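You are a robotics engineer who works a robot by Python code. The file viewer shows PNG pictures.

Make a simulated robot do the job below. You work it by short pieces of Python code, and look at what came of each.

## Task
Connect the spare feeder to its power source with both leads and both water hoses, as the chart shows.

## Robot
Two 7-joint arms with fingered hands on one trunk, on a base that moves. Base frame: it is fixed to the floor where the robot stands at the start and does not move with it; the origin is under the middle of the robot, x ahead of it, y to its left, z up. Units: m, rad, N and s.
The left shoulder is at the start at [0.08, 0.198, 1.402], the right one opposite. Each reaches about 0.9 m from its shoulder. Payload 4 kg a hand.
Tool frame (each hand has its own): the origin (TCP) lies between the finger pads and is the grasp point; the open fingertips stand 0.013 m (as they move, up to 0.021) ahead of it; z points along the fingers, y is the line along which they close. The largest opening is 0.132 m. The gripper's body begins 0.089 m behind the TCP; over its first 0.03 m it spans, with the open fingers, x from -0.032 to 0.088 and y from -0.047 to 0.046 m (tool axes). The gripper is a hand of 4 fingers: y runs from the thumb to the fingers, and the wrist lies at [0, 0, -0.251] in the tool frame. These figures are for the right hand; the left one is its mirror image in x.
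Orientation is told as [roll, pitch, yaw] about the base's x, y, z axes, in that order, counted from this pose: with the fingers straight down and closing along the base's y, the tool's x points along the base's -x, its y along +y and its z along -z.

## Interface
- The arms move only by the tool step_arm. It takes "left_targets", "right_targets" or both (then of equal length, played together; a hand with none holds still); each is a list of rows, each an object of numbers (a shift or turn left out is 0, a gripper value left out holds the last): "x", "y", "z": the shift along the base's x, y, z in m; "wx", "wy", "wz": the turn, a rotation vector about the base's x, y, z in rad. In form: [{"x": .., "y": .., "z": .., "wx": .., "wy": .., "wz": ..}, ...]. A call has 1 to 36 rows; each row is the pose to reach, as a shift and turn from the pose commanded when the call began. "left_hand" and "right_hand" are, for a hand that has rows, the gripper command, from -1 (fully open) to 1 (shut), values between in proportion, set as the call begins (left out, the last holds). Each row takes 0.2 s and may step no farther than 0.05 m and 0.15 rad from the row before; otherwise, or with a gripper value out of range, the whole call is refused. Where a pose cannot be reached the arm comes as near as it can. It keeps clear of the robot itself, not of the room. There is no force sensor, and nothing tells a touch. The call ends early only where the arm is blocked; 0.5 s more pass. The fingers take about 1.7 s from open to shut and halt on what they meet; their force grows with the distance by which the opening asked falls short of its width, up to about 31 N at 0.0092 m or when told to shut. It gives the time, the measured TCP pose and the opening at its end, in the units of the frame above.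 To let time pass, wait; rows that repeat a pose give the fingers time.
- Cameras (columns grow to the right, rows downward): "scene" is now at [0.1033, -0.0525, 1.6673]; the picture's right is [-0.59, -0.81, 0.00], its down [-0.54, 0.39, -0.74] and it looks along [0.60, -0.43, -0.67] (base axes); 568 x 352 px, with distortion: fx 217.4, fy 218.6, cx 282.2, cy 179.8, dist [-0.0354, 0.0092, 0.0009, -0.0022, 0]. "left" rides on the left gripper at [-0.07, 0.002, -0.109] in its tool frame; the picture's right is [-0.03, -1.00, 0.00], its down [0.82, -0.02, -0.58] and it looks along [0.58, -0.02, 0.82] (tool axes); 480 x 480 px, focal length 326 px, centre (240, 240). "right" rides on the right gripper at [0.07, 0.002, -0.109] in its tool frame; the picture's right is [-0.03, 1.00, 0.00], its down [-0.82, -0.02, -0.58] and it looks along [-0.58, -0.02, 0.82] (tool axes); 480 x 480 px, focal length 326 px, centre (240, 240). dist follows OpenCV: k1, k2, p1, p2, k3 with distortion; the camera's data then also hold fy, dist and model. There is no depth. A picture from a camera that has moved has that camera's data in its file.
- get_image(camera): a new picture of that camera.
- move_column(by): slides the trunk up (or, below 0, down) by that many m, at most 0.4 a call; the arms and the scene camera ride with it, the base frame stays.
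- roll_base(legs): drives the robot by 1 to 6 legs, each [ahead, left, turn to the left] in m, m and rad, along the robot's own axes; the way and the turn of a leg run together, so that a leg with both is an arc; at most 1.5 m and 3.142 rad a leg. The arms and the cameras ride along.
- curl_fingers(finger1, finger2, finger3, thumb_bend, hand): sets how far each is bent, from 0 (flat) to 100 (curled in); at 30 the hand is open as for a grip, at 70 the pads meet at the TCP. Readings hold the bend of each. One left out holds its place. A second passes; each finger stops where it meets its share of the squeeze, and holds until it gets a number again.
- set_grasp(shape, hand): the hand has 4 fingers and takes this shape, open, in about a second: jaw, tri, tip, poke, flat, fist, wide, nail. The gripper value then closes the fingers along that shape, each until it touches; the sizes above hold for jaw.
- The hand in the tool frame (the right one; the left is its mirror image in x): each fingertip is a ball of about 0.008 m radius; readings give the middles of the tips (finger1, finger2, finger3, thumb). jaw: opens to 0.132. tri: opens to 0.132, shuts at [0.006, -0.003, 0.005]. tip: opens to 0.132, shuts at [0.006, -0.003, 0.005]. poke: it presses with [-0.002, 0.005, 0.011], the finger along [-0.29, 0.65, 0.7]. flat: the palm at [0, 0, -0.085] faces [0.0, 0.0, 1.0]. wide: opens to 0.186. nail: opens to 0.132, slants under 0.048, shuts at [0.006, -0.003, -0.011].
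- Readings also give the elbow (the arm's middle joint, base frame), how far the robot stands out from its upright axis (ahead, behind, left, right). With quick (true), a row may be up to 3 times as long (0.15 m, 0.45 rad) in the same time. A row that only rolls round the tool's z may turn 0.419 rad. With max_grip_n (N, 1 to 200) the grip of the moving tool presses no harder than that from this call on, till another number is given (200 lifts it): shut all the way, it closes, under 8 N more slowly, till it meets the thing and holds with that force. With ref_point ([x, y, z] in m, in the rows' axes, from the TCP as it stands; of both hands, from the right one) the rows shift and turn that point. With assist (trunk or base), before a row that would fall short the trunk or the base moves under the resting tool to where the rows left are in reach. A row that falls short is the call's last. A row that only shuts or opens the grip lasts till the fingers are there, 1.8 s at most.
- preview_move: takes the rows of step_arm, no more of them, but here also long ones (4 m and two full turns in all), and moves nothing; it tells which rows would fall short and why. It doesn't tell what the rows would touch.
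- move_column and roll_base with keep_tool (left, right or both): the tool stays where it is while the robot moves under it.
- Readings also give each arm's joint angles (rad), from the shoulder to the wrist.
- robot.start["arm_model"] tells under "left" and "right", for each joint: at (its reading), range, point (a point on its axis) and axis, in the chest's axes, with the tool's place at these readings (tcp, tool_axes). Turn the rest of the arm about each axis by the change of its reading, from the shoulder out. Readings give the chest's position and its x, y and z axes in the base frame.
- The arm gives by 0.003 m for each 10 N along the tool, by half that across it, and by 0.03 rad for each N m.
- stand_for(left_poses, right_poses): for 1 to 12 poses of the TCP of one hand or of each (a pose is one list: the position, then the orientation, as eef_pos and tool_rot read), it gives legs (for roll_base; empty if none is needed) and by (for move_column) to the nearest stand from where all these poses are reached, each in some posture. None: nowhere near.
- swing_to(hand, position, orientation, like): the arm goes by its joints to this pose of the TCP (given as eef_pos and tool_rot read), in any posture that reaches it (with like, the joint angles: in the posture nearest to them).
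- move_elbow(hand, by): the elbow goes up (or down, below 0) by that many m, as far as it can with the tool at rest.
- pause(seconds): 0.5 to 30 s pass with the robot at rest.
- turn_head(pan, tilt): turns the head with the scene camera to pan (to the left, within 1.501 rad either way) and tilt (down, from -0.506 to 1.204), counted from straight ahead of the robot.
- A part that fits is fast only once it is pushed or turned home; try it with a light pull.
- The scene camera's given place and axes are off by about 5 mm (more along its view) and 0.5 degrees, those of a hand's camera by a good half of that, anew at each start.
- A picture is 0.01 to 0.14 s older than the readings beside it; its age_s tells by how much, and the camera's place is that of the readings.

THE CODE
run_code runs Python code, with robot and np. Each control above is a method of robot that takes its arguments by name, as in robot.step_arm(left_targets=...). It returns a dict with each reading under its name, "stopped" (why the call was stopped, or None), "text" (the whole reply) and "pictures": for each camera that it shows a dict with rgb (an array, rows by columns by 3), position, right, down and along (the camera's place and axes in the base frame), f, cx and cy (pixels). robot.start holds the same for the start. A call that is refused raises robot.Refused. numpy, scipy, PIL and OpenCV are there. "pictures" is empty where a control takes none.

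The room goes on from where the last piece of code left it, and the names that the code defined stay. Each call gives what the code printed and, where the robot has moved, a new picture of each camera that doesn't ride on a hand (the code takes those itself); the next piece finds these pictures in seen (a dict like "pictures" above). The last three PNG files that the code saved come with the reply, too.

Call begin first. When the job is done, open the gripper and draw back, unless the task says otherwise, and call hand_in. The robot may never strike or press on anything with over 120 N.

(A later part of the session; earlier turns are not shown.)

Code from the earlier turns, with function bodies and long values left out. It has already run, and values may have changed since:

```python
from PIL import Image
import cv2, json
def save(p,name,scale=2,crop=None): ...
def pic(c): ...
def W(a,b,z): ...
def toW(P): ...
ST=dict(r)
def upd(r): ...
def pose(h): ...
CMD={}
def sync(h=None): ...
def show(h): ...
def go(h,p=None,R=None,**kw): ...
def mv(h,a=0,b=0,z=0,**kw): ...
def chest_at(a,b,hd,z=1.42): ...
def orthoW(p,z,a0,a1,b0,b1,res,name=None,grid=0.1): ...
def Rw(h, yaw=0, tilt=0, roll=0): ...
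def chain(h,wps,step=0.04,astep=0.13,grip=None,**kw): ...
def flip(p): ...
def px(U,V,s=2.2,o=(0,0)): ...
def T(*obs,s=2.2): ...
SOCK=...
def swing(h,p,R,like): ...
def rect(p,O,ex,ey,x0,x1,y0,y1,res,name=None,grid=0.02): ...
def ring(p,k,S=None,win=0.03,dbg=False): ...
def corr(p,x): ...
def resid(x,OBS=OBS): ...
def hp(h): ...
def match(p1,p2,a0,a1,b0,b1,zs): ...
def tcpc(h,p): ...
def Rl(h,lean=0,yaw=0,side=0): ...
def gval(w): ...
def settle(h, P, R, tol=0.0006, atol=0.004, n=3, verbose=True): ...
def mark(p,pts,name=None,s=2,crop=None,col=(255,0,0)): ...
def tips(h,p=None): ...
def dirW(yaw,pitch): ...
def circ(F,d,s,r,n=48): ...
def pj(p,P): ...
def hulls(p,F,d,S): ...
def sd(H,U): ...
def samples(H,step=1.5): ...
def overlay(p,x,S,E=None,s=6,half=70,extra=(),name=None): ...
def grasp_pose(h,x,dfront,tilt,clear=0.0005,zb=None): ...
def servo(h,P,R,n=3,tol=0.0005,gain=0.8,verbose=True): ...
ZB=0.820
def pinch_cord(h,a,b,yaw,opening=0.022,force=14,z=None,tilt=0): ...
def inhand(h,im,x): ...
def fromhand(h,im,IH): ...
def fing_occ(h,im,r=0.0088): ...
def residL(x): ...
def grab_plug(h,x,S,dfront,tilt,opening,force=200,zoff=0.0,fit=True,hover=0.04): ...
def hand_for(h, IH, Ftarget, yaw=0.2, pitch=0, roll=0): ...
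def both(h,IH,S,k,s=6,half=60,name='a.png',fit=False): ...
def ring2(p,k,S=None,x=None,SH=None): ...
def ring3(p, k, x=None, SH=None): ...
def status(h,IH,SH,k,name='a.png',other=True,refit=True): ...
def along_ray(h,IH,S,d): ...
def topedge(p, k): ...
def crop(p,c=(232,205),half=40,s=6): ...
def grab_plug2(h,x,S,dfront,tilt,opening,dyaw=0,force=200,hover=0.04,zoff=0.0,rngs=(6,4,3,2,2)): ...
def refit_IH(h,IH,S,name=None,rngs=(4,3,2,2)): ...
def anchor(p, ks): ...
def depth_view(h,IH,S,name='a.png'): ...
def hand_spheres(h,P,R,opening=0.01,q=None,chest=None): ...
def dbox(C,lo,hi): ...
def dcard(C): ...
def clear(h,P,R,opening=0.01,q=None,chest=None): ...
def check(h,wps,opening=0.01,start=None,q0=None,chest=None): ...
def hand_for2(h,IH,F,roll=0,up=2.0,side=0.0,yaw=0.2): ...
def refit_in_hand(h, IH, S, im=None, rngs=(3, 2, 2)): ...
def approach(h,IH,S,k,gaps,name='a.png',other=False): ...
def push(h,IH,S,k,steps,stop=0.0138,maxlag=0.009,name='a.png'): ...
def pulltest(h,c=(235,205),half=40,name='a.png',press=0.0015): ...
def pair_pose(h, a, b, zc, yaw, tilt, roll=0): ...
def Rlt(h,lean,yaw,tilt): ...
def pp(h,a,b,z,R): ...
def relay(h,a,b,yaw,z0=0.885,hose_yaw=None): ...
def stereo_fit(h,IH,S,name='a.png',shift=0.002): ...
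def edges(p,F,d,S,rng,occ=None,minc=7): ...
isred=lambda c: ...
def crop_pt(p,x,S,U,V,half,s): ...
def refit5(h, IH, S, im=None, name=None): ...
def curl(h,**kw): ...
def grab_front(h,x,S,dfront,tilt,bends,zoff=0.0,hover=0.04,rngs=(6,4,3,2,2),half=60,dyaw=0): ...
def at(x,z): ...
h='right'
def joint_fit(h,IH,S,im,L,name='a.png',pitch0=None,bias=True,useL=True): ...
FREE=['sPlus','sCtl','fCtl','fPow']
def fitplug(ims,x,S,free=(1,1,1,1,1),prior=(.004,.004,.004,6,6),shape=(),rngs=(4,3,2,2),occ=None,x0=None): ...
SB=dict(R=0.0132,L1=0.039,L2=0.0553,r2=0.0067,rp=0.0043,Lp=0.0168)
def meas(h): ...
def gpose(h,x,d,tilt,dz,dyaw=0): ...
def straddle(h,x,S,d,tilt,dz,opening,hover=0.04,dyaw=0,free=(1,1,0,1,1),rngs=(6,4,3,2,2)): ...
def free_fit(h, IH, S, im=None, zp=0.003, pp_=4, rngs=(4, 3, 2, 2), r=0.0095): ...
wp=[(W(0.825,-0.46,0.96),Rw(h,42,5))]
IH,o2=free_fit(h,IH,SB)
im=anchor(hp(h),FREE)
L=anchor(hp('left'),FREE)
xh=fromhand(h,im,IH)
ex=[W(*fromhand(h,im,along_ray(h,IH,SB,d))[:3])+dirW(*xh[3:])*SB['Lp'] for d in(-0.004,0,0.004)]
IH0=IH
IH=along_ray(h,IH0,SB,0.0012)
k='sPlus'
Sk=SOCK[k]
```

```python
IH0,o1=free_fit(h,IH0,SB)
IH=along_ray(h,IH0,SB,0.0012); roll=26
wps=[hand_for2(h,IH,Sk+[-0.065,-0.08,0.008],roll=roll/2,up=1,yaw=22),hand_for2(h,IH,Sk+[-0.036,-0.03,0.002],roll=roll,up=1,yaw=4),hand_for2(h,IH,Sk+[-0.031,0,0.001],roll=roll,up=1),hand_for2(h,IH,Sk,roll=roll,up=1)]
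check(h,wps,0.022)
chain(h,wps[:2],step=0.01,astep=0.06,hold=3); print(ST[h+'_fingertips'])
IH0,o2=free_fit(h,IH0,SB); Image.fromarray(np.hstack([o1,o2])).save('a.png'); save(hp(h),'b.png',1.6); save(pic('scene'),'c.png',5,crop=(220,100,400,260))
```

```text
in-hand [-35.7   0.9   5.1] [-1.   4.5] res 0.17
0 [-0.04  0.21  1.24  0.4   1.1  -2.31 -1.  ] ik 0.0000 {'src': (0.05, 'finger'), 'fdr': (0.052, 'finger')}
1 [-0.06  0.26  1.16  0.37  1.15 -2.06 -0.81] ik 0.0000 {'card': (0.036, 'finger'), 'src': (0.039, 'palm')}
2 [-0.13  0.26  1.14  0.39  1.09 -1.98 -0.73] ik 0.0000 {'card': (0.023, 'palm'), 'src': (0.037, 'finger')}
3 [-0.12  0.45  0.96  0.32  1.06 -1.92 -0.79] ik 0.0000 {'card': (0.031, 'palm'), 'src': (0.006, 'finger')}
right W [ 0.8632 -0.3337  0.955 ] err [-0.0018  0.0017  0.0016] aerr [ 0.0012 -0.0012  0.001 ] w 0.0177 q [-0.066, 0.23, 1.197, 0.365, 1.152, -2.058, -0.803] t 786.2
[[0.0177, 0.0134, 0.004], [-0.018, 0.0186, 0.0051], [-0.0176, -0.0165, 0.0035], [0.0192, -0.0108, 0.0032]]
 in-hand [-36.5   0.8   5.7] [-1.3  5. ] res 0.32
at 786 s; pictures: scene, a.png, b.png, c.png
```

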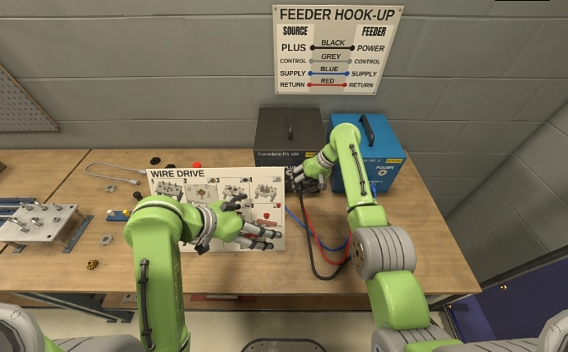

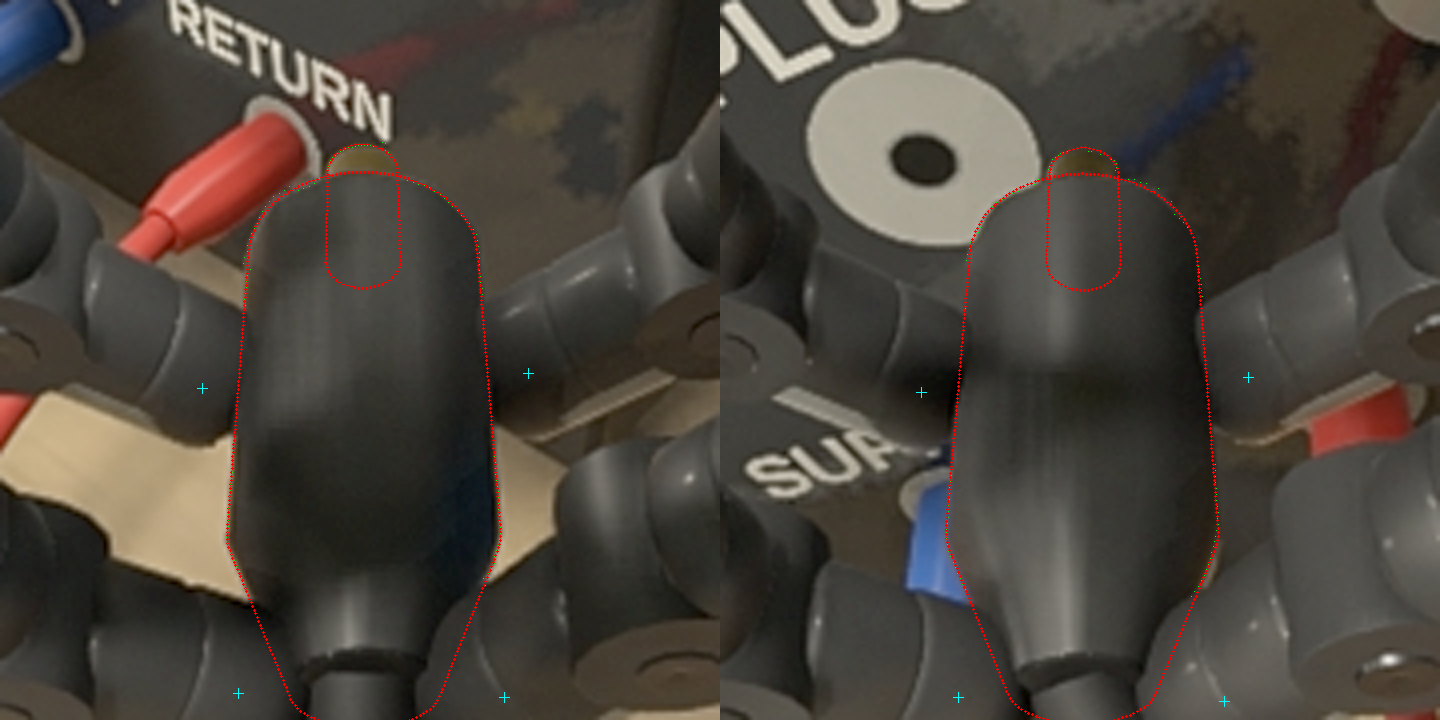

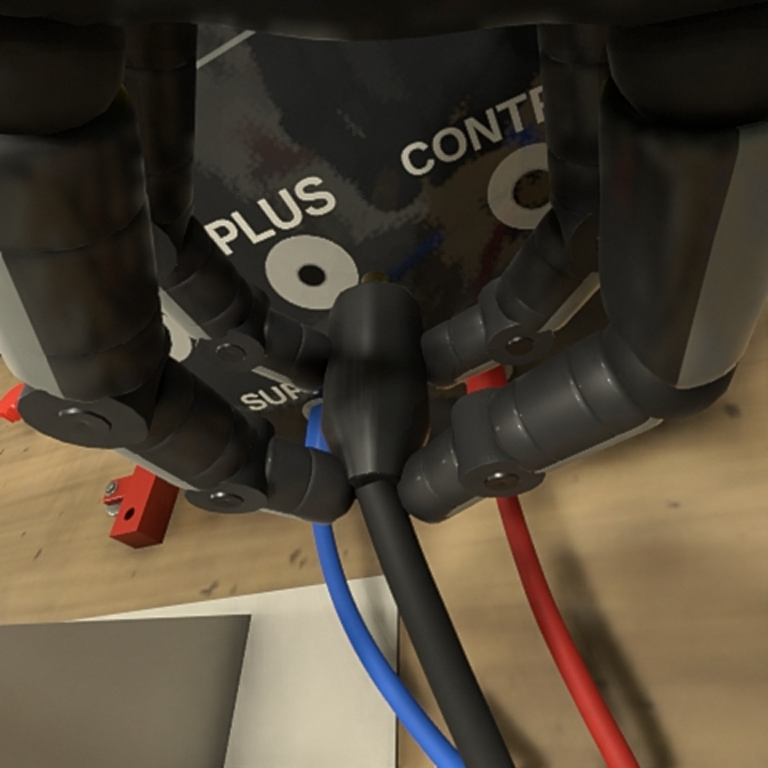

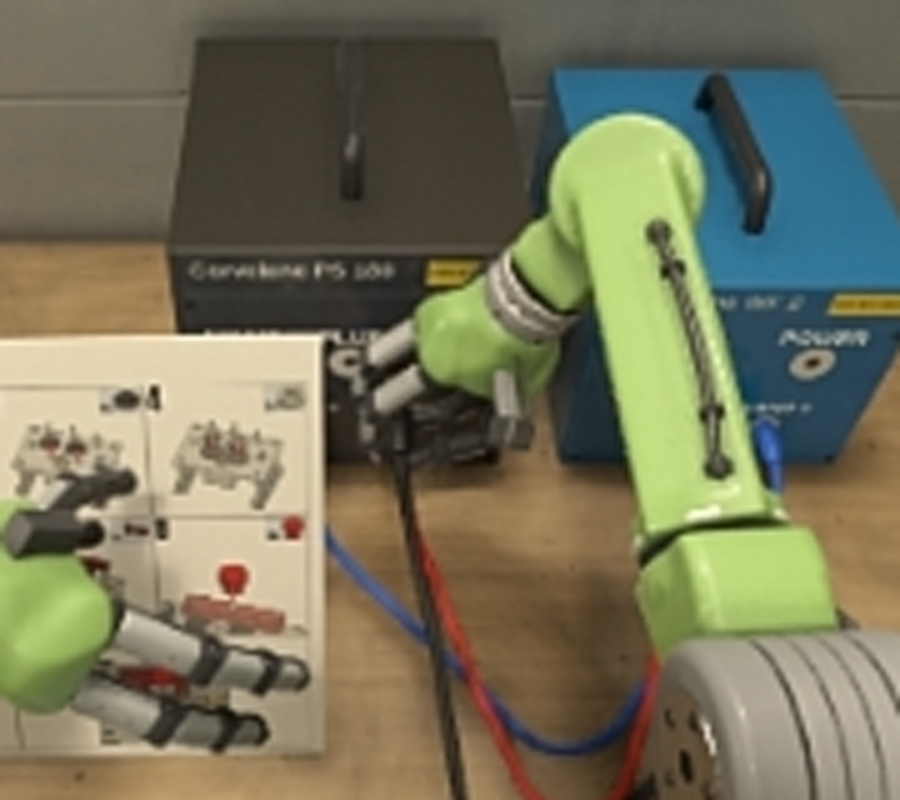

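```python
def overlay(p,x,S,E=None,s=6,half=70,extra=(),name=None,back=None):
    F,d=W(*x[:3]),dirW(*x[3:]); back=OVB if back is None else back; c=pj(p,np.array([F-d*S['L1']*back]))[0]; o=np.clip(np.round(c-half).astype(int),0,480-2*half)
    im=cv2.resize(np.ascontiguousarray(p['rgb'][o[1]:o[1]+2*half,o[0]:o[0]+2*half]),None,fx=s,fy=s,interpolation=cv2.INTER_CUBIC)
    im=(255*(im/255.)**0.6).astype('u1')
    cv=lambda U:np.round((U-o+.5)*s-.5).astype(int)
    for H in hulls(p,F,d,S):
        for u in cv(samples(H,1.5)[0]): cv2.circle(im,tuple(int(a) for a in u),1,(255,0,0),-1)
    if E is not None:
        for U in E:
            for u in cv(U): cv2.circle(im,tuple(int(a) for a in u),0,(0,255,0),-1)
    for P in extra:
        u=cv(pj(p,np.array([P])))[0]; cv2.drawMarker(im,(int(u[0]),int(u[1])),(0,255,255),cv2.MARKER_CROSS,11,1)
    if name: Image.fromarray(im).save(name)
    return im
OVB=0.4
def status(h,IH,SH,k,name='a.png',other=False,refit=True):
    im=hp(h); im['own']=True; half=50; s=7
    p0=im['position']; im,info=ring3(im,k,lambda q:fromhand(h,q,IH),SH); xh=fromhand(h,im,IH)
    tip=toW(W(*xh[:3])+dirW(*xh[3:])*SH['Lp']); off=tip-SOCK[k]
    print(' ring',info,'camshift',np.round(toW(im['position']-p0)*1000,1))
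    print(' TIP-HOLE mm',np.round(off*1000,1),'yaw,pitch',np.round(xh[3:],1),'tips',np.round(np.array(ST[h+'_fingertips'])[:,1]*1000,1),'cmd-meas',np.round(toW(CMD[h][0]-tcpc(h,im)[0])*1000,1))
    o=[overlay(im,xh,SH,None,half=half,s=s,extra=[W(*SOCK[k])],back=-0.2)]
    if other:
        L=hp('left' if h=='right' else 'right'); L,il=ring3(L,k,lambda q:xh,SH); print(' other ring',il)
        o.append(overlay(L,xh,SH,None,half=35,s=10,extra=[W(*SOCK[k])],back=-0.2)); globals()['LASTL']=L
    if name: Image.fromarray(np.hstack(o)).save(name)
    globals()['LAST']=im; globals()['LASTX']=xh; globals()['LASTO']=np.hstack(o)
    return off
chain(h,wps[2:3],step=0.008,astep=0.06,hold=3)
off=approach(h,IH,SB,k,[0.010,0.005,0.0025])
```

```text
right W [ 0.8701 -0.3037  0.9542] err [ 0.0003 -0.0005  0.0018] aerr [-0.0008  0.0017  0.0021] w 0.0178 q [-0.131, 0.25, 1.171, 0.37, 1.086, -1.981, -0.731] t 787.9
 ring (array([0. , 0.8, 0.2]), 16.69, 70) camshift [-0.1 -0.8 -0.1]
 TIP-HOLE mm [-14.8  -0.5   2.3] yaw,pitch [-0.   0.8] tips [ 13.4  18.6 -16.5 -10.8] cmd-meas [ 0.6  0.7 -1.2]
 ring (array([ 0. ,  1.1, -0.7]), 16.63, 71) camshift [-0.5 -1.2  1. ]
 TIP-HOLE mm [-11.4   0.7  -1.1] yaw,pitch [-0.1  0.9] tips [ 13.4  18.6 -16.5 -10.8] cmd-meas [ 1.9 -0.1  0.2]
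 ring (array([ 0. , -0.5,  0.3]), 16.5, 64) camshift [-1.3  0.1  0.6]
 TIP-HOLE mm [-5.1  0.8  0.1] yaw,pitch [-0.   0.8] tips [ 13.4  18.6 -16.5 -10.8] cmd-meas [ 2.1 -0.9 -0.1]
 ring (array([0. , 1.8, 0.8]), 16.48, 61) camshift [-1.4 -2.3  0.2]
 TIP-HOLE mm [-2.2 -0.5 -0.3] yaw,pitch [0.  0.7] tips [ 13.4  18.6 -16.5 -10.8] cmd-meas [ 1.8 -0.2  0.1]
at 791 s; pictures: scene, a.png
```

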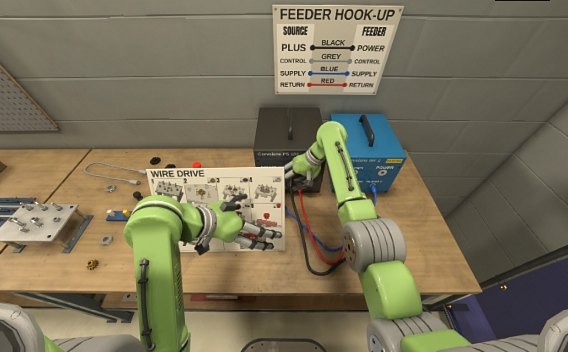

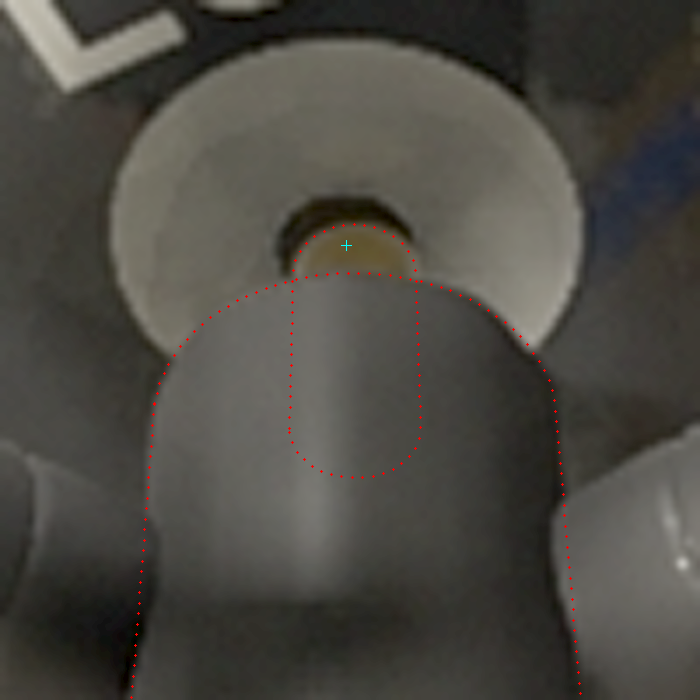

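```python
mv(h,b=0.0005,z=0.0006,hold=2,quiet=True)
off=push(h,IH,SB,k,[0.002,0.002,0.002],maxlag=0.005)
```

```text
ring (array([ 0. ,  0.1, -0.5]), 16.44, 57) camshift [-1.7 -0.7  1.8]
 TIP-HOLE mm [-0.  -0.4  2. ] yaw,pitch [0.  0.8] tips [ 13.4  18.6 -16.5 -10.8] cmd-meas [ 1.6  0.2 -1.5]
  lag 0.9 aerr [-0.8  2.7  4.1]
 ring (array([-0.,  1.,  0.]), 16.49, 58) camshift [-1.3 -1.5  1. ]
 TIP-HOLE mm [2.4 0.1 0.5] yaw,pitch [0.  0.6] tips [ 13.4  18.6 -16.5 -10.8] cmd-meas [ 1.1 -0.3 -0.1]
  lag 1.0 aerr [-4.8  2.8  4.8]
 ring (array([-0. , -1.3,  2. ]), 16.23, 56) camshift [-3.   0.2  0.2]
 TIP-HOLE mm [ 3.4 -0.1  0.5] yaw,pitch [0.1 0.8] tips [ 13.4  18.6 -16.5 -10.8] cmd-meas [ 2.1 -0.1  0. ]
  lag 0.7 aerr [-0.8  1.7  6.1]
at 795 s; pictures: scene, a.png
```

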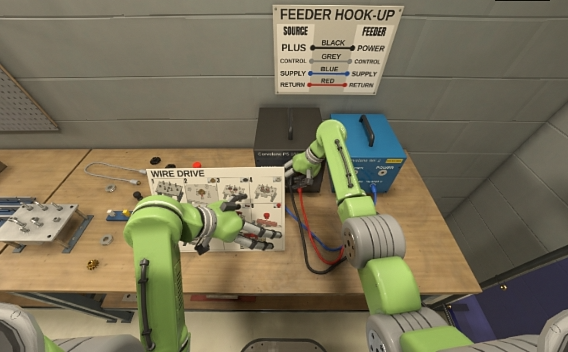

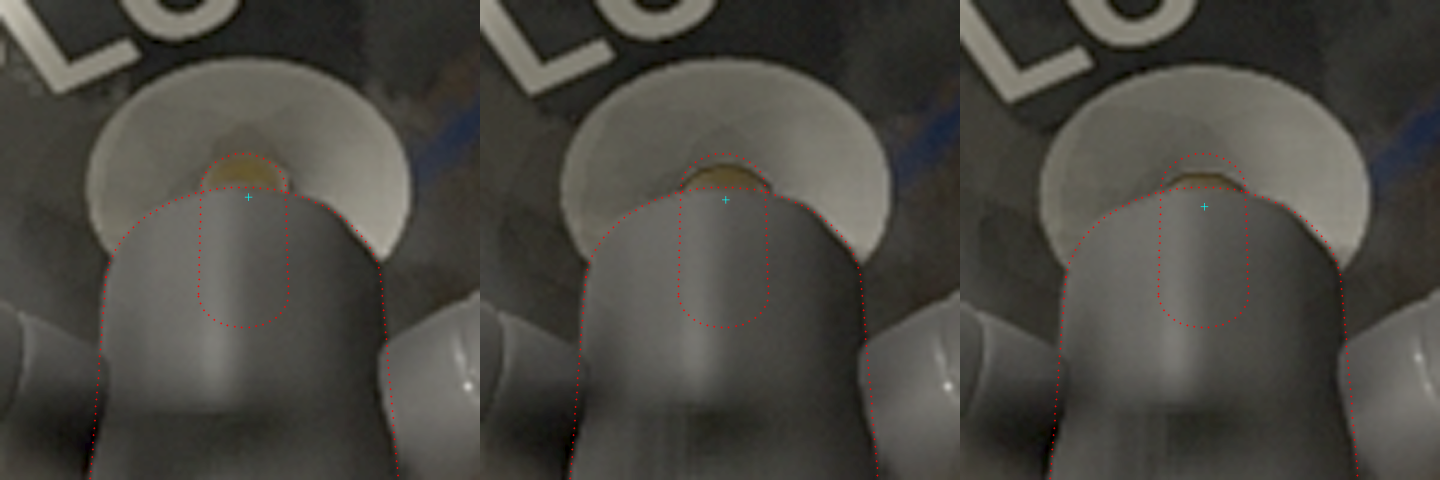

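```python
off=push(h,IH,SB,k,[0.003,0.003,0.003,0.002,0.002,0.002],stop=0.0162,maxlag=0.009)
```

```text
ring (array([ 0. , -0.9,  1.3]), 16.4, 56) camshift [-1.9  0.1  0.1]
 TIP-HOLE mm [5.  0.1 0.1] yaw,pitch [0.1 0.7] tips [ 13.4  18.6 -16.5 -10.8] cmd-meas [ 3.5 -0.3  0.3]
  lag 3.3 aerr [-0.8  0.7  6.1]
 ring (array([ 0. ,  0.9, -0.3]), 16.58, 54) camshift [-0.7 -1.2  0.8]
 TIP-HOLE mm [ 8.3 -0.3  0.7] yaw,pitch [0.  0.7] tips [ 13.4  18.6 -16.5 -10.8] cmd-meas [ 3.2  0.1 -0.3]
  lag 1.4 aerr [-0.8  1.7  6.1]
 ring (array([ 0. , -0.2,  0.7]), 16.39, 54) camshift [-1.9 -0.5  0.8]
 TIP-HOLE mm [ 9.8 -0.1  0.2] yaw,pitch [0.2 0.5] tips [ 13.4  18.6 -16.5 -10.8] cmd-meas [4.7 0.1 0.1]
  lag 3.9 aerr [-1.7  5.8  6.1]
 ring (array([0. , 0.9, 1.7]), 16.5, 55) camshift [-1.2 -1.4 -0.8]
 TIP-HOLE mm [10.3 -0.2  0.3] yaw,pitch [0.3 0.5] tips [ 13.4  18.6 -16.5 -10.8] cmd-meas [6.2 0.1 0. ]
  lag 5.4 aerr [-2.7  5.8  8. ]
 ring (array([ 0. ,  0. , -0.3]), 16.49, 54) camshift [-1.3 -0.5  1.2]
 TIP-HOLE mm [11.3 -0.1  0.4] yaw,pitch [0.4 0.4] tips [ 13.4  18.6 -16.5 -10.8] cmd-meas [ 7.2  0.2 -0.2]
  lag 6.1 aerr [-2.7  6.8 10. ]
 ring (array([ 0. ,  0. , -0.2]), 16.48, 54) camshift [-1.3 -0.5  1.3]
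 TIP-HOLE mm [11.7  0.   0.4] yaw,pitch [0.3 0.4] tips [ 13.4  18.6 -16.5 -10.9] cmd-meas [ 8.8  0.  -0.2]
  lag 7.6 aerr [-2.7  6.8  8. ]
at 802 s; pictures: scene, a.png
```

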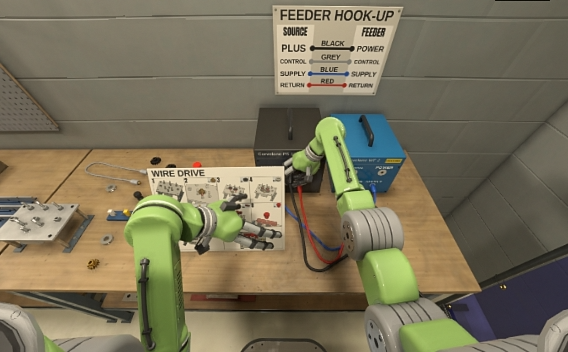

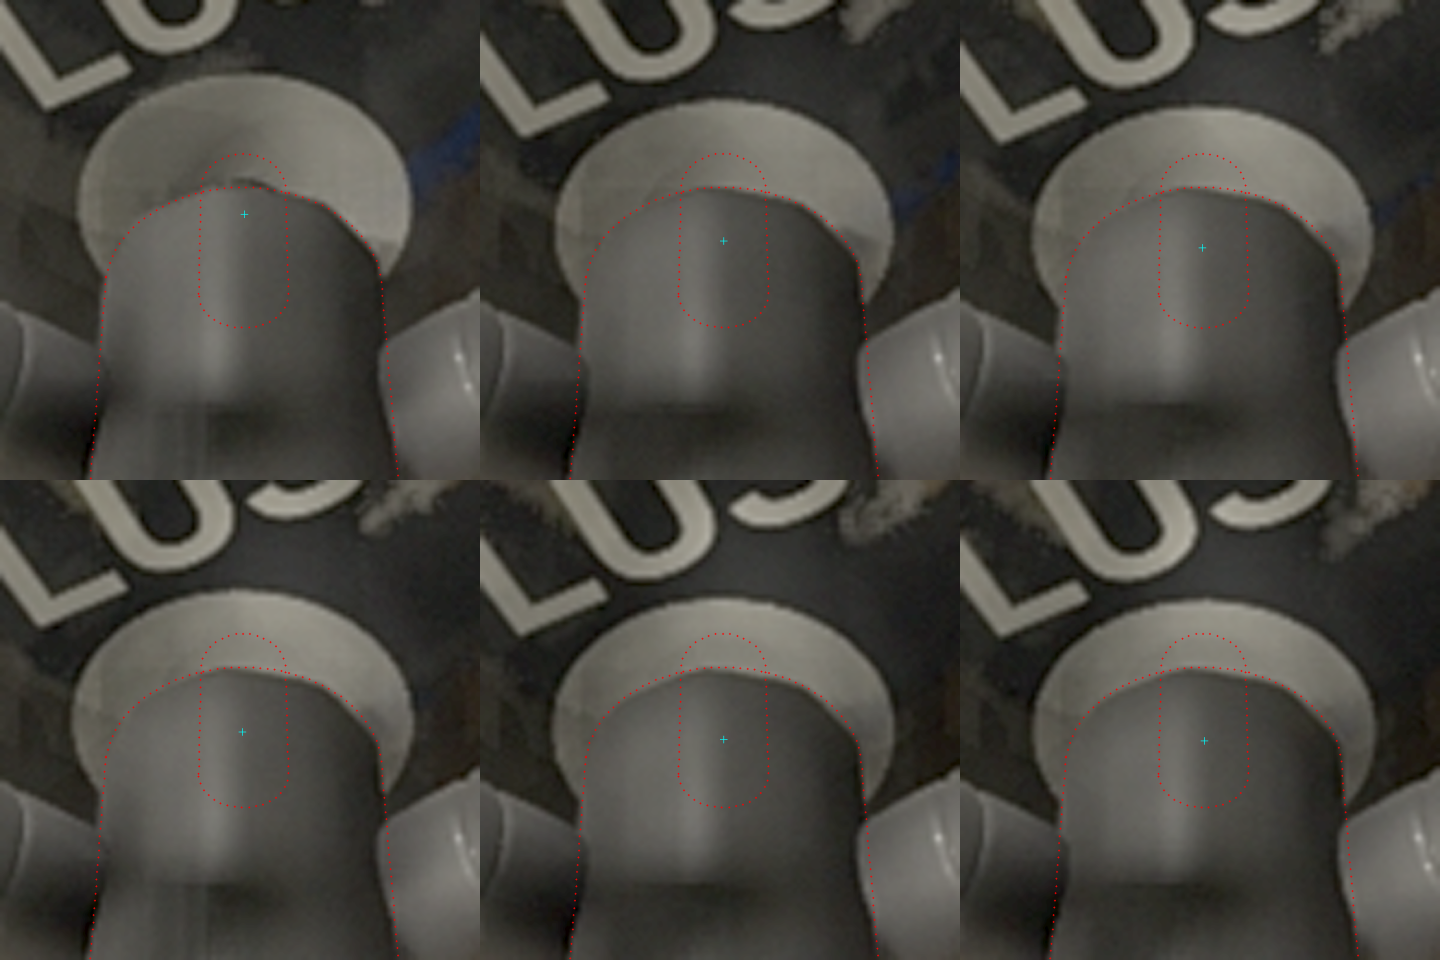

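```python
off=push(h,IH,SB,k,[0.0015,0.0015,0.001],stop=0.0152,maxlag=0.011)
```

```text
ring (array([ 0. ,  1. , -1.2]), 16.57, 48) camshift [-0.7 -1.3  1.7]
 TIP-HOLE mm [14.6  0.   0.6] yaw,pitch [0.4 0.6] tips [ 13.4  18.6 -16.5 -10.9] cmd-meas [ 7.4  0.1 -0.2]
  lag 6.0 aerr [-2.7  5.8  8. ]
 ring None camshift [-0.8 -1.3  1.8]
 TIP-HOLE mm [15.1 -0.1  0.7] yaw,pitch [0.4 0.5] tips [ 13.4  18.6 -16.5 -10.9] cmd-meas [ 8.5  0.3 -0.4]
  lag 6.9 aerr [-2.7  5.8  8. ]
 ring None camshift [-2.  -1.2  1.1]
 TIP-HOLE mm [15.4 -0.   0.5] yaw,pitch [0.3 0.4] tips [ 13.4  18.6 -16.5 -10.9] cmd-meas [ 9.2  0.  -0.3]
  lag 7.7 aerr [-2.7  6.8  8. ]
at 805 s; pictures: scene, a.png
```

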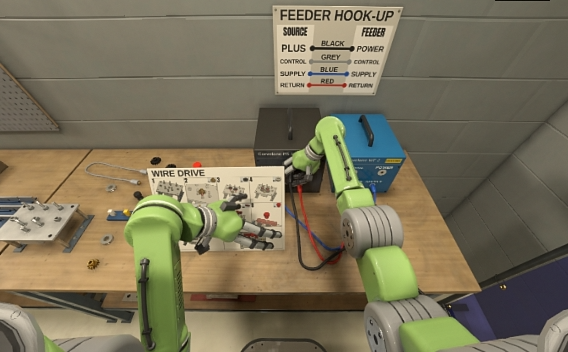

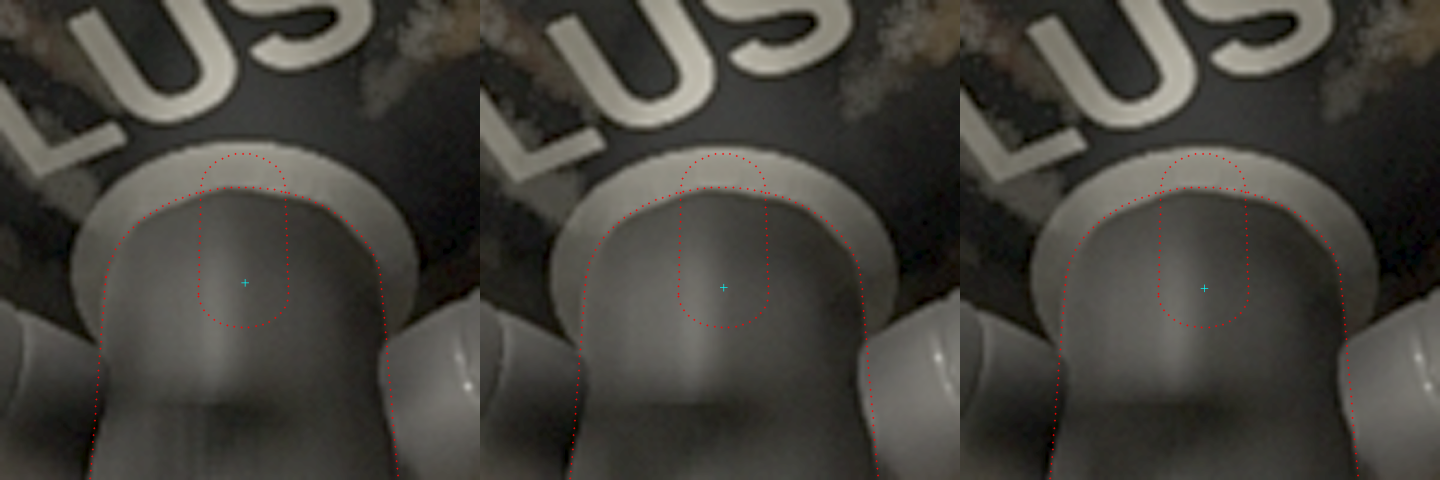

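```python
def pull2(h,c=(236,195),half=50,pull=0.005,name='a.png'):
    o=[crop(hp(h),c,half,5)]; p0=toW(meas(h)[1])[0]; lag=toW(CMD[h][0])[0]-p0; print('now %.4f lag %.1f'%(p0,lag*1000))
    mv(h,a=-lag,step=0.001,hold=2,quiet=True); o.append(crop(hp(h),c,half,5)); p1=toW(meas(h)[1])[0]; print('eased %.4f lag %.1f'%(p1,(toW(CMD[h][0])[0]-p1)*1000))
    mv(h,a=-pull,step=0.001,hold=3,quiet=True); o.append(crop(hp(h),c,half,5)); p1=toW(meas(h)[1])[0]; print('pulled %.4f lag %.1f'%(p1,(toW(CMD[h][0])[0]-p1)*1000),ST[h+'_fingertips'])
    mv(h,a=pull,step=0.001,hold=2,quiet=True)
    Image.fromarray(np.hstack(o)).save(name)
pull2(h,pull=0.0065)
```

```text
now 0.9012 lag 7.4
eased 0.9003 lag 0.9
pulled 0.8995 lag -4.9 [[0.0177, 0.0134, 0.004], [-0.018, 0.0186, 0.0051], [-0.0186, -0.0175, 0.0045], [0.0182, -0.0112, 0.0028]]
at 811 s; pictures: scene, a.png
```

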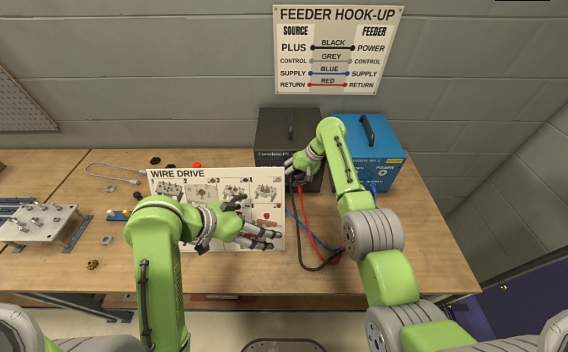

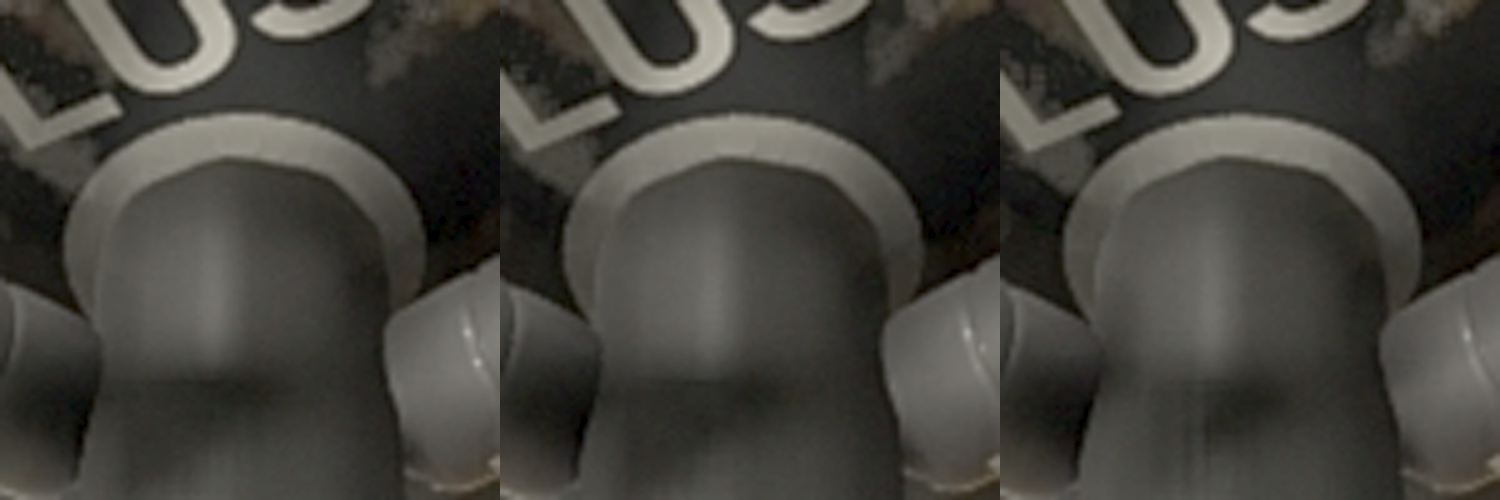

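```python
go(h,grip=gval(0.042),hold=3,quiet=True); R=CMD[h][1]; P=CMD[h][0]
wp=[(P+W(-0.003,0,0)-R[:,2]*0.012,R),(P+W(-0.01,0,0)-R[:,2]*0.035,R),(W(0.87,-0.36,1.0),Rw(h,15,12,15)),(W(0.85,-0.41,0.985),Rw(h,45,12,0))]
check(h,wp,0.042); chain(h,wp,step=0.012,astep=0.08,hold=1); go(h,grip=gval(0.07),hold=3,quiet=True)
FREE=['sCtl','fCtl','fPow']; im=anchor(hp(h),FREE)
x=np.r_[SOCK['sPlus'],0,0]; x2,_,e,E=fitplug([im],x,SB,free=(1,0,0,0,0),rngs=(3,2,2),occ=[fing_occ(h,im)]); print(np.round((x2-x)*1000,1),e)
overlay(im,x,SB,E[0],half=60,s=7,name='a.png'); save(im,'b.png',2)
```

```text
0 [-0.11  0.43  1.03  0.3   1.08 -1.95 -0.77] ik 0.0000 {'card': (0.039, 'palm'), 'src': (0.01, 'finger')}
1 [-0.09  0.38  1.13  0.3   1.12 -2.03 -0.73] ik 0.0000 {'card': (0.032, 'finger'), 'src': (0.019, 'finger')}
2 [-0.08  0.24  1.28  0.4   1.06 -2.18 -0.88] ik 0.0000 {'card': (0.026, 'finger'), 'src': (0.023, 'finger')}
3 [-0.06  0.12  1.27  0.6   0.99 -2.31 -1.39] ik 0.0000 {'card': (0.044, 'finger'), 'src': (0.026, 'finger'), 'fdr': (0.043, 'finger')}
right W [ 0.8503 -0.4092  0.9874] err [0.0003 0.0008 0.0024] aerr [-0.0052  0.001   0.005 ] w 0.042 q [-0.073, 0.106, 1.299, 0.59, 0.99, -2.316, -1.389] t 817.0
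 anchor ['sCtl'] [ 0.3 -0.7 -0.1]
[-0.5  0.   0.   0.   0. ] 0.8550606870079633
at 818 s; pictures: scene, a.png, b.png
```

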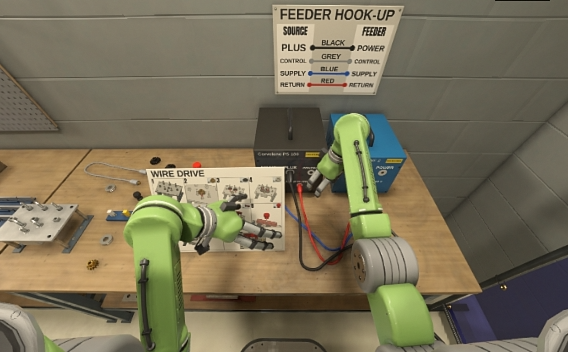

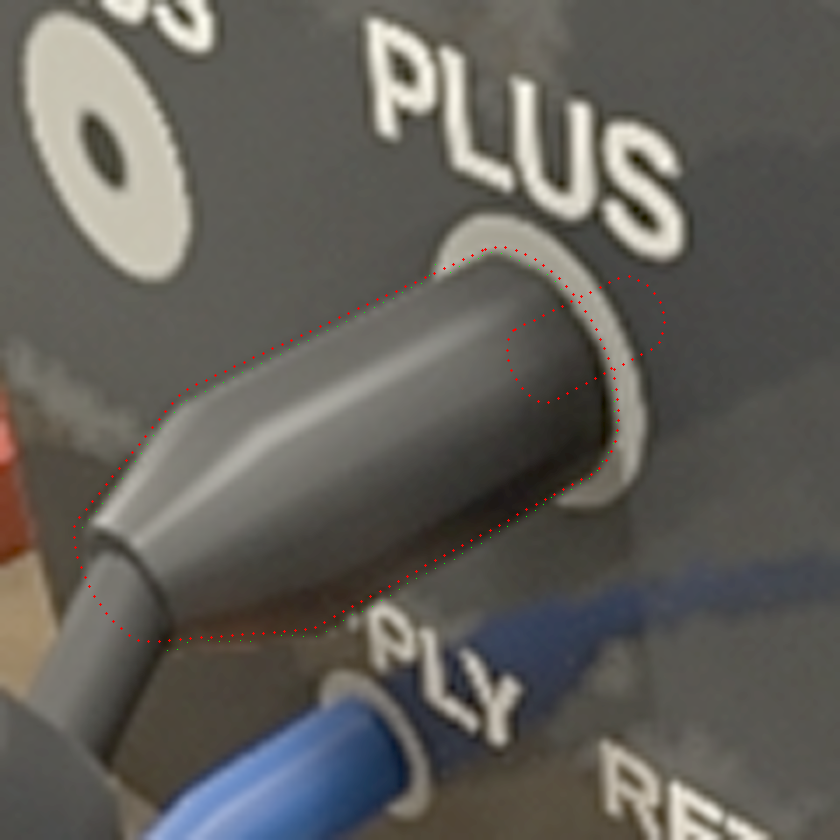

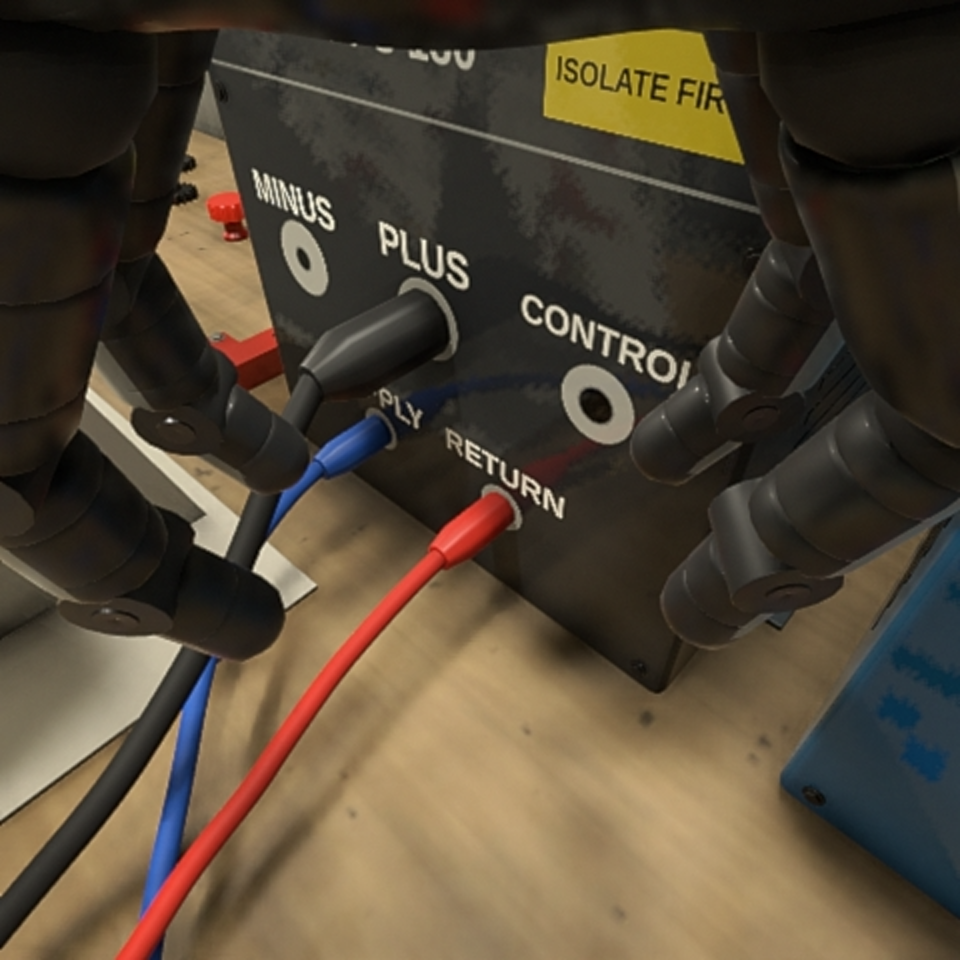

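```python
wp=[(W(0.80,-0.46,1.0),Rw(h,20,10))]; check(h,wp,0.07); chain(h,wp,step=0.02)
r=upd(robot.move_column(by=0.02)); r=upd(robot.roll_base(legs=[[0,-0.22,0]])); sync(); print(toW(ST['chest position']),ST['robot x, y, heading']); show('right')
wp=[(W(0.79,-0.70,0.95),Rw(h,-10,4))]; check(h,wp,0.1); chain(h,wp,step=0.02,grip=gval(0.1),hold=3)
im=hp(h); save(im,'a.png',2); orthoW(im,ZB+0.013,0.66,0.94,-0.84,-0.56,0.0003,'b.png',grid=0.02); save(pic('scene'),'c.png',2.4)
```

```text
0 [-0.01 -0.19  1.58  0.64  0.96 -2.39 -0.99] ik 0.0000 {'src': (0.053, 'finger'), 'fdr': (0.047, 'finger')}
right W [ 0.8006 -0.4601  1.0017] err [ 0.0006 -0.0001  0.0017] aerr [ 0.0035  0.0018 -0.0024] w 0.0695 q [-0.012, -0.197, 1.604, 0.634, 0.967, -2.393, -0.977] t 819.8
[ 0.2522 -0.504   1.3155] [0.0677, -0.5615, -0.34]
right W [ 0.8012 -0.6782  1.021 ] err [0. 0. 0.] aerr [0. 0. 0.] w 0.0695 q [-0.01, -0.178, 1.562, 0.686, 1.014, -2.456, -0.932] t 823.0
0 [-0.   -0.18  1.46  0.61  0.83 -2.31 -0.55] ik 0.0000 {}
right W [ 0.788  -0.6978  0.9509] err [-0.002   0.0022  0.0009] aerr [ 0.0006 -0.0023  0.0006] w 0.1003 q [-0.005, -0.199, 1.477, 0.639, 0.855, -2.34, -0.522] t 824.7
at 825 s; pictures: scene, a.png, b.png, c.png
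```

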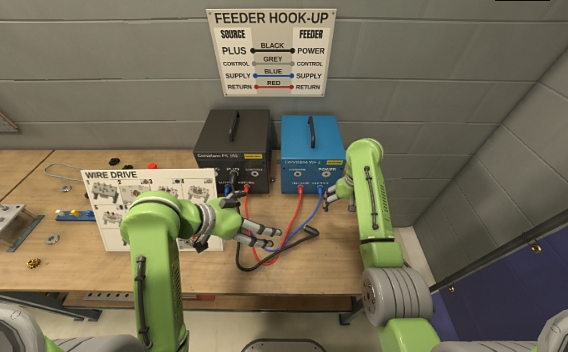

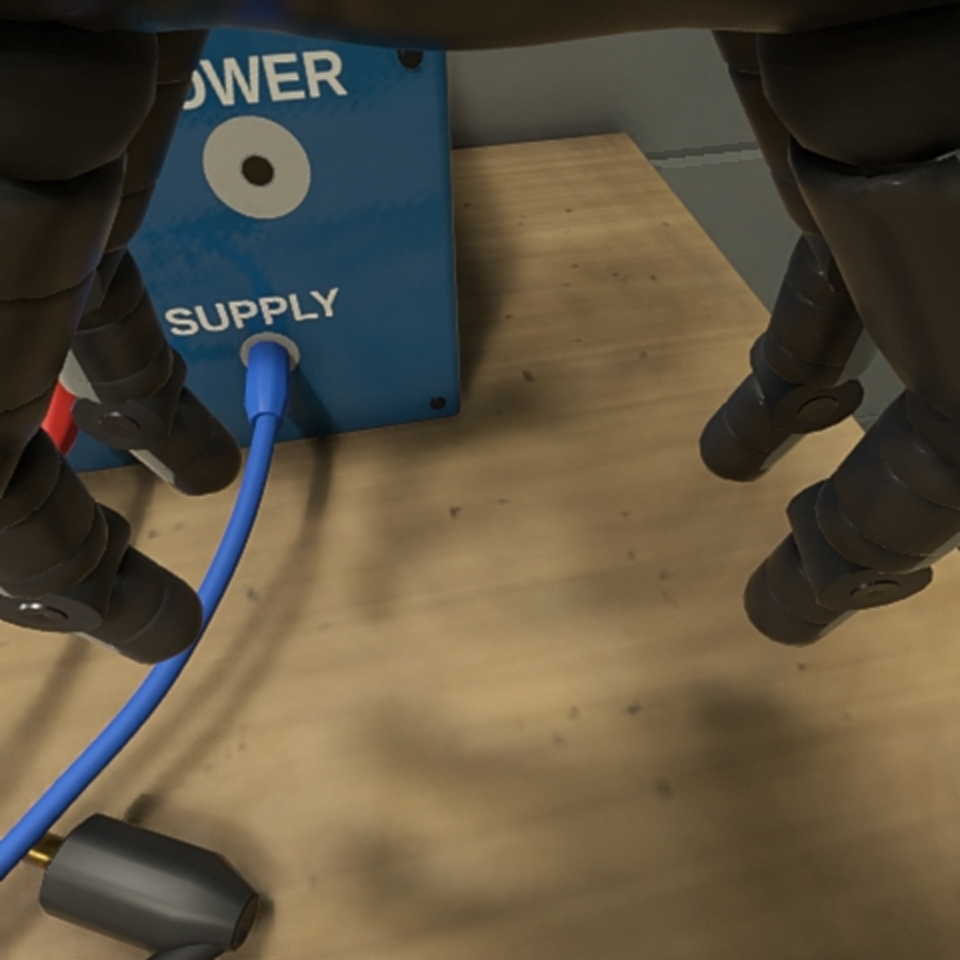

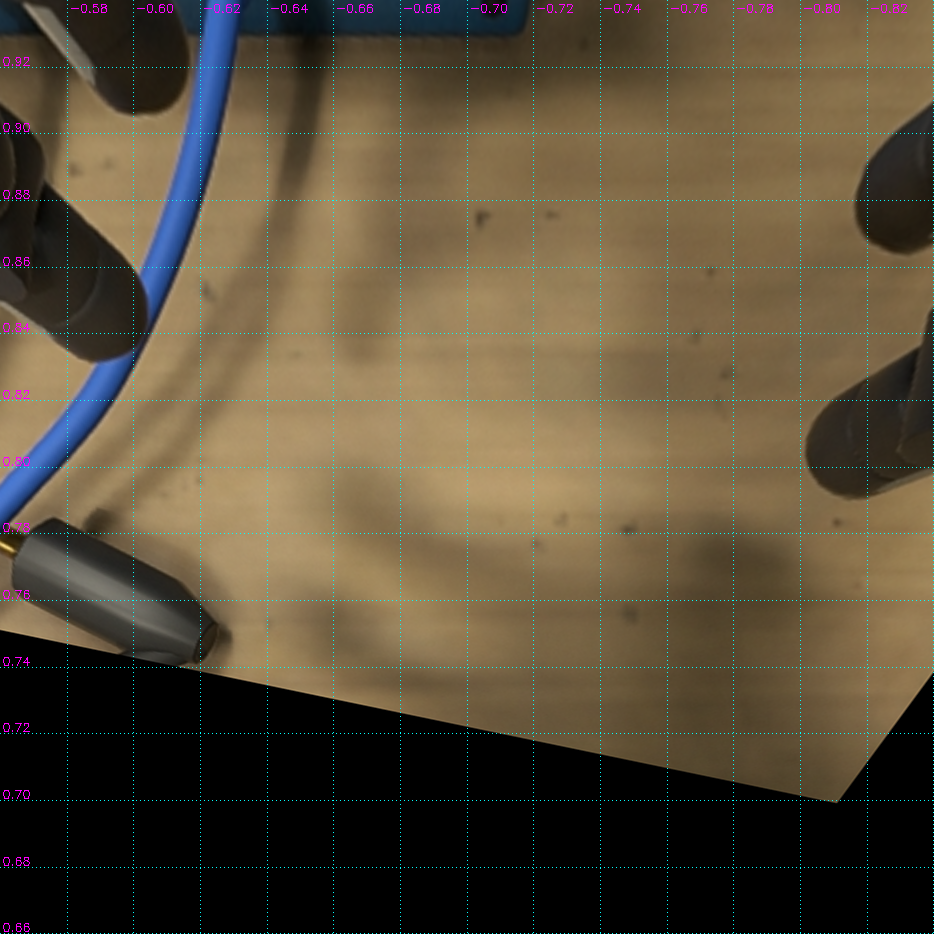

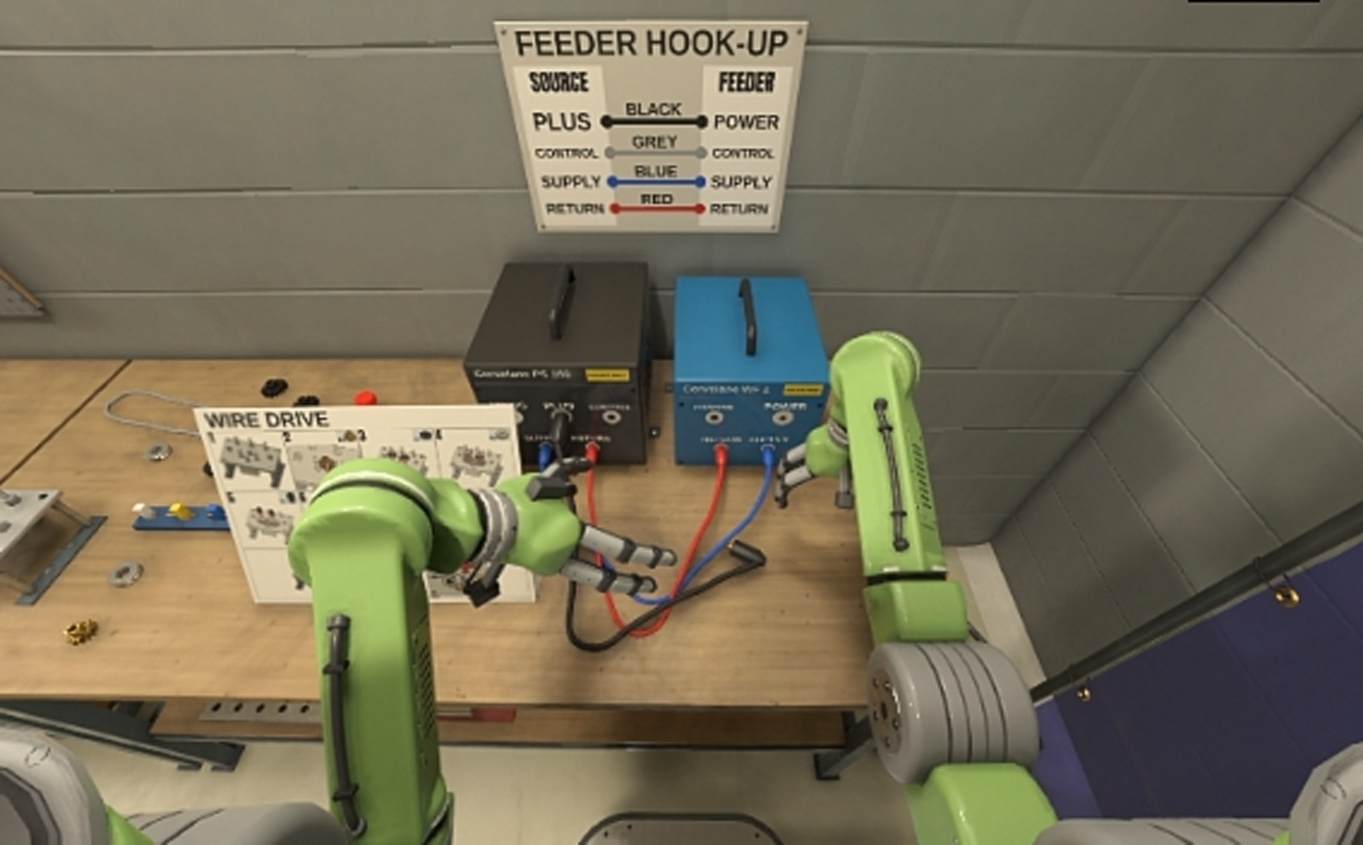

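```python
wp=[(W(0.735,-0.61,0.94),Rw(h,-45,6))]; check(h,wp,0.08); print(clear('left',*pose('left'),0.13), toW(pose('left')[0]))
chain(h,wp,step=0.02,grip=gval(0.08),hold=3)
im=hp(h); a1=im; save(im,'a.png',2); orthoW(im,ZB+0.013,0.60,0.84,-0.72,-0.48,0.00025,'b.png',grid=0.02); L=hp('left'); save(L,'c.png',2)
```

```text
0 [-0.26 -0.43  1.63  0.69  0.76 -2.32  0.31] ik 0.0000 {}
{'card': (0.109, 'finger'), 'src': (0.199, 'finger'), 'fdr': (0.226, 'finger'), 'bench': (0.236, 'finger'), 'strut': (0.228, 'finger')} [ 0.6644 -0.4208  1.0815]
right W [ 0.7327 -0.6061  0.9414] err [-0.0023  0.0039  0.0014] aerr [-0.0009 -0.0009 -0.0026] w 0.0793 q [-0.279, -0.419, 1.567, 0.801, 0.836, -2.433, 0.4] t 826.7
at 827 s; pictures: scene, a.png, b.png, c.png
```

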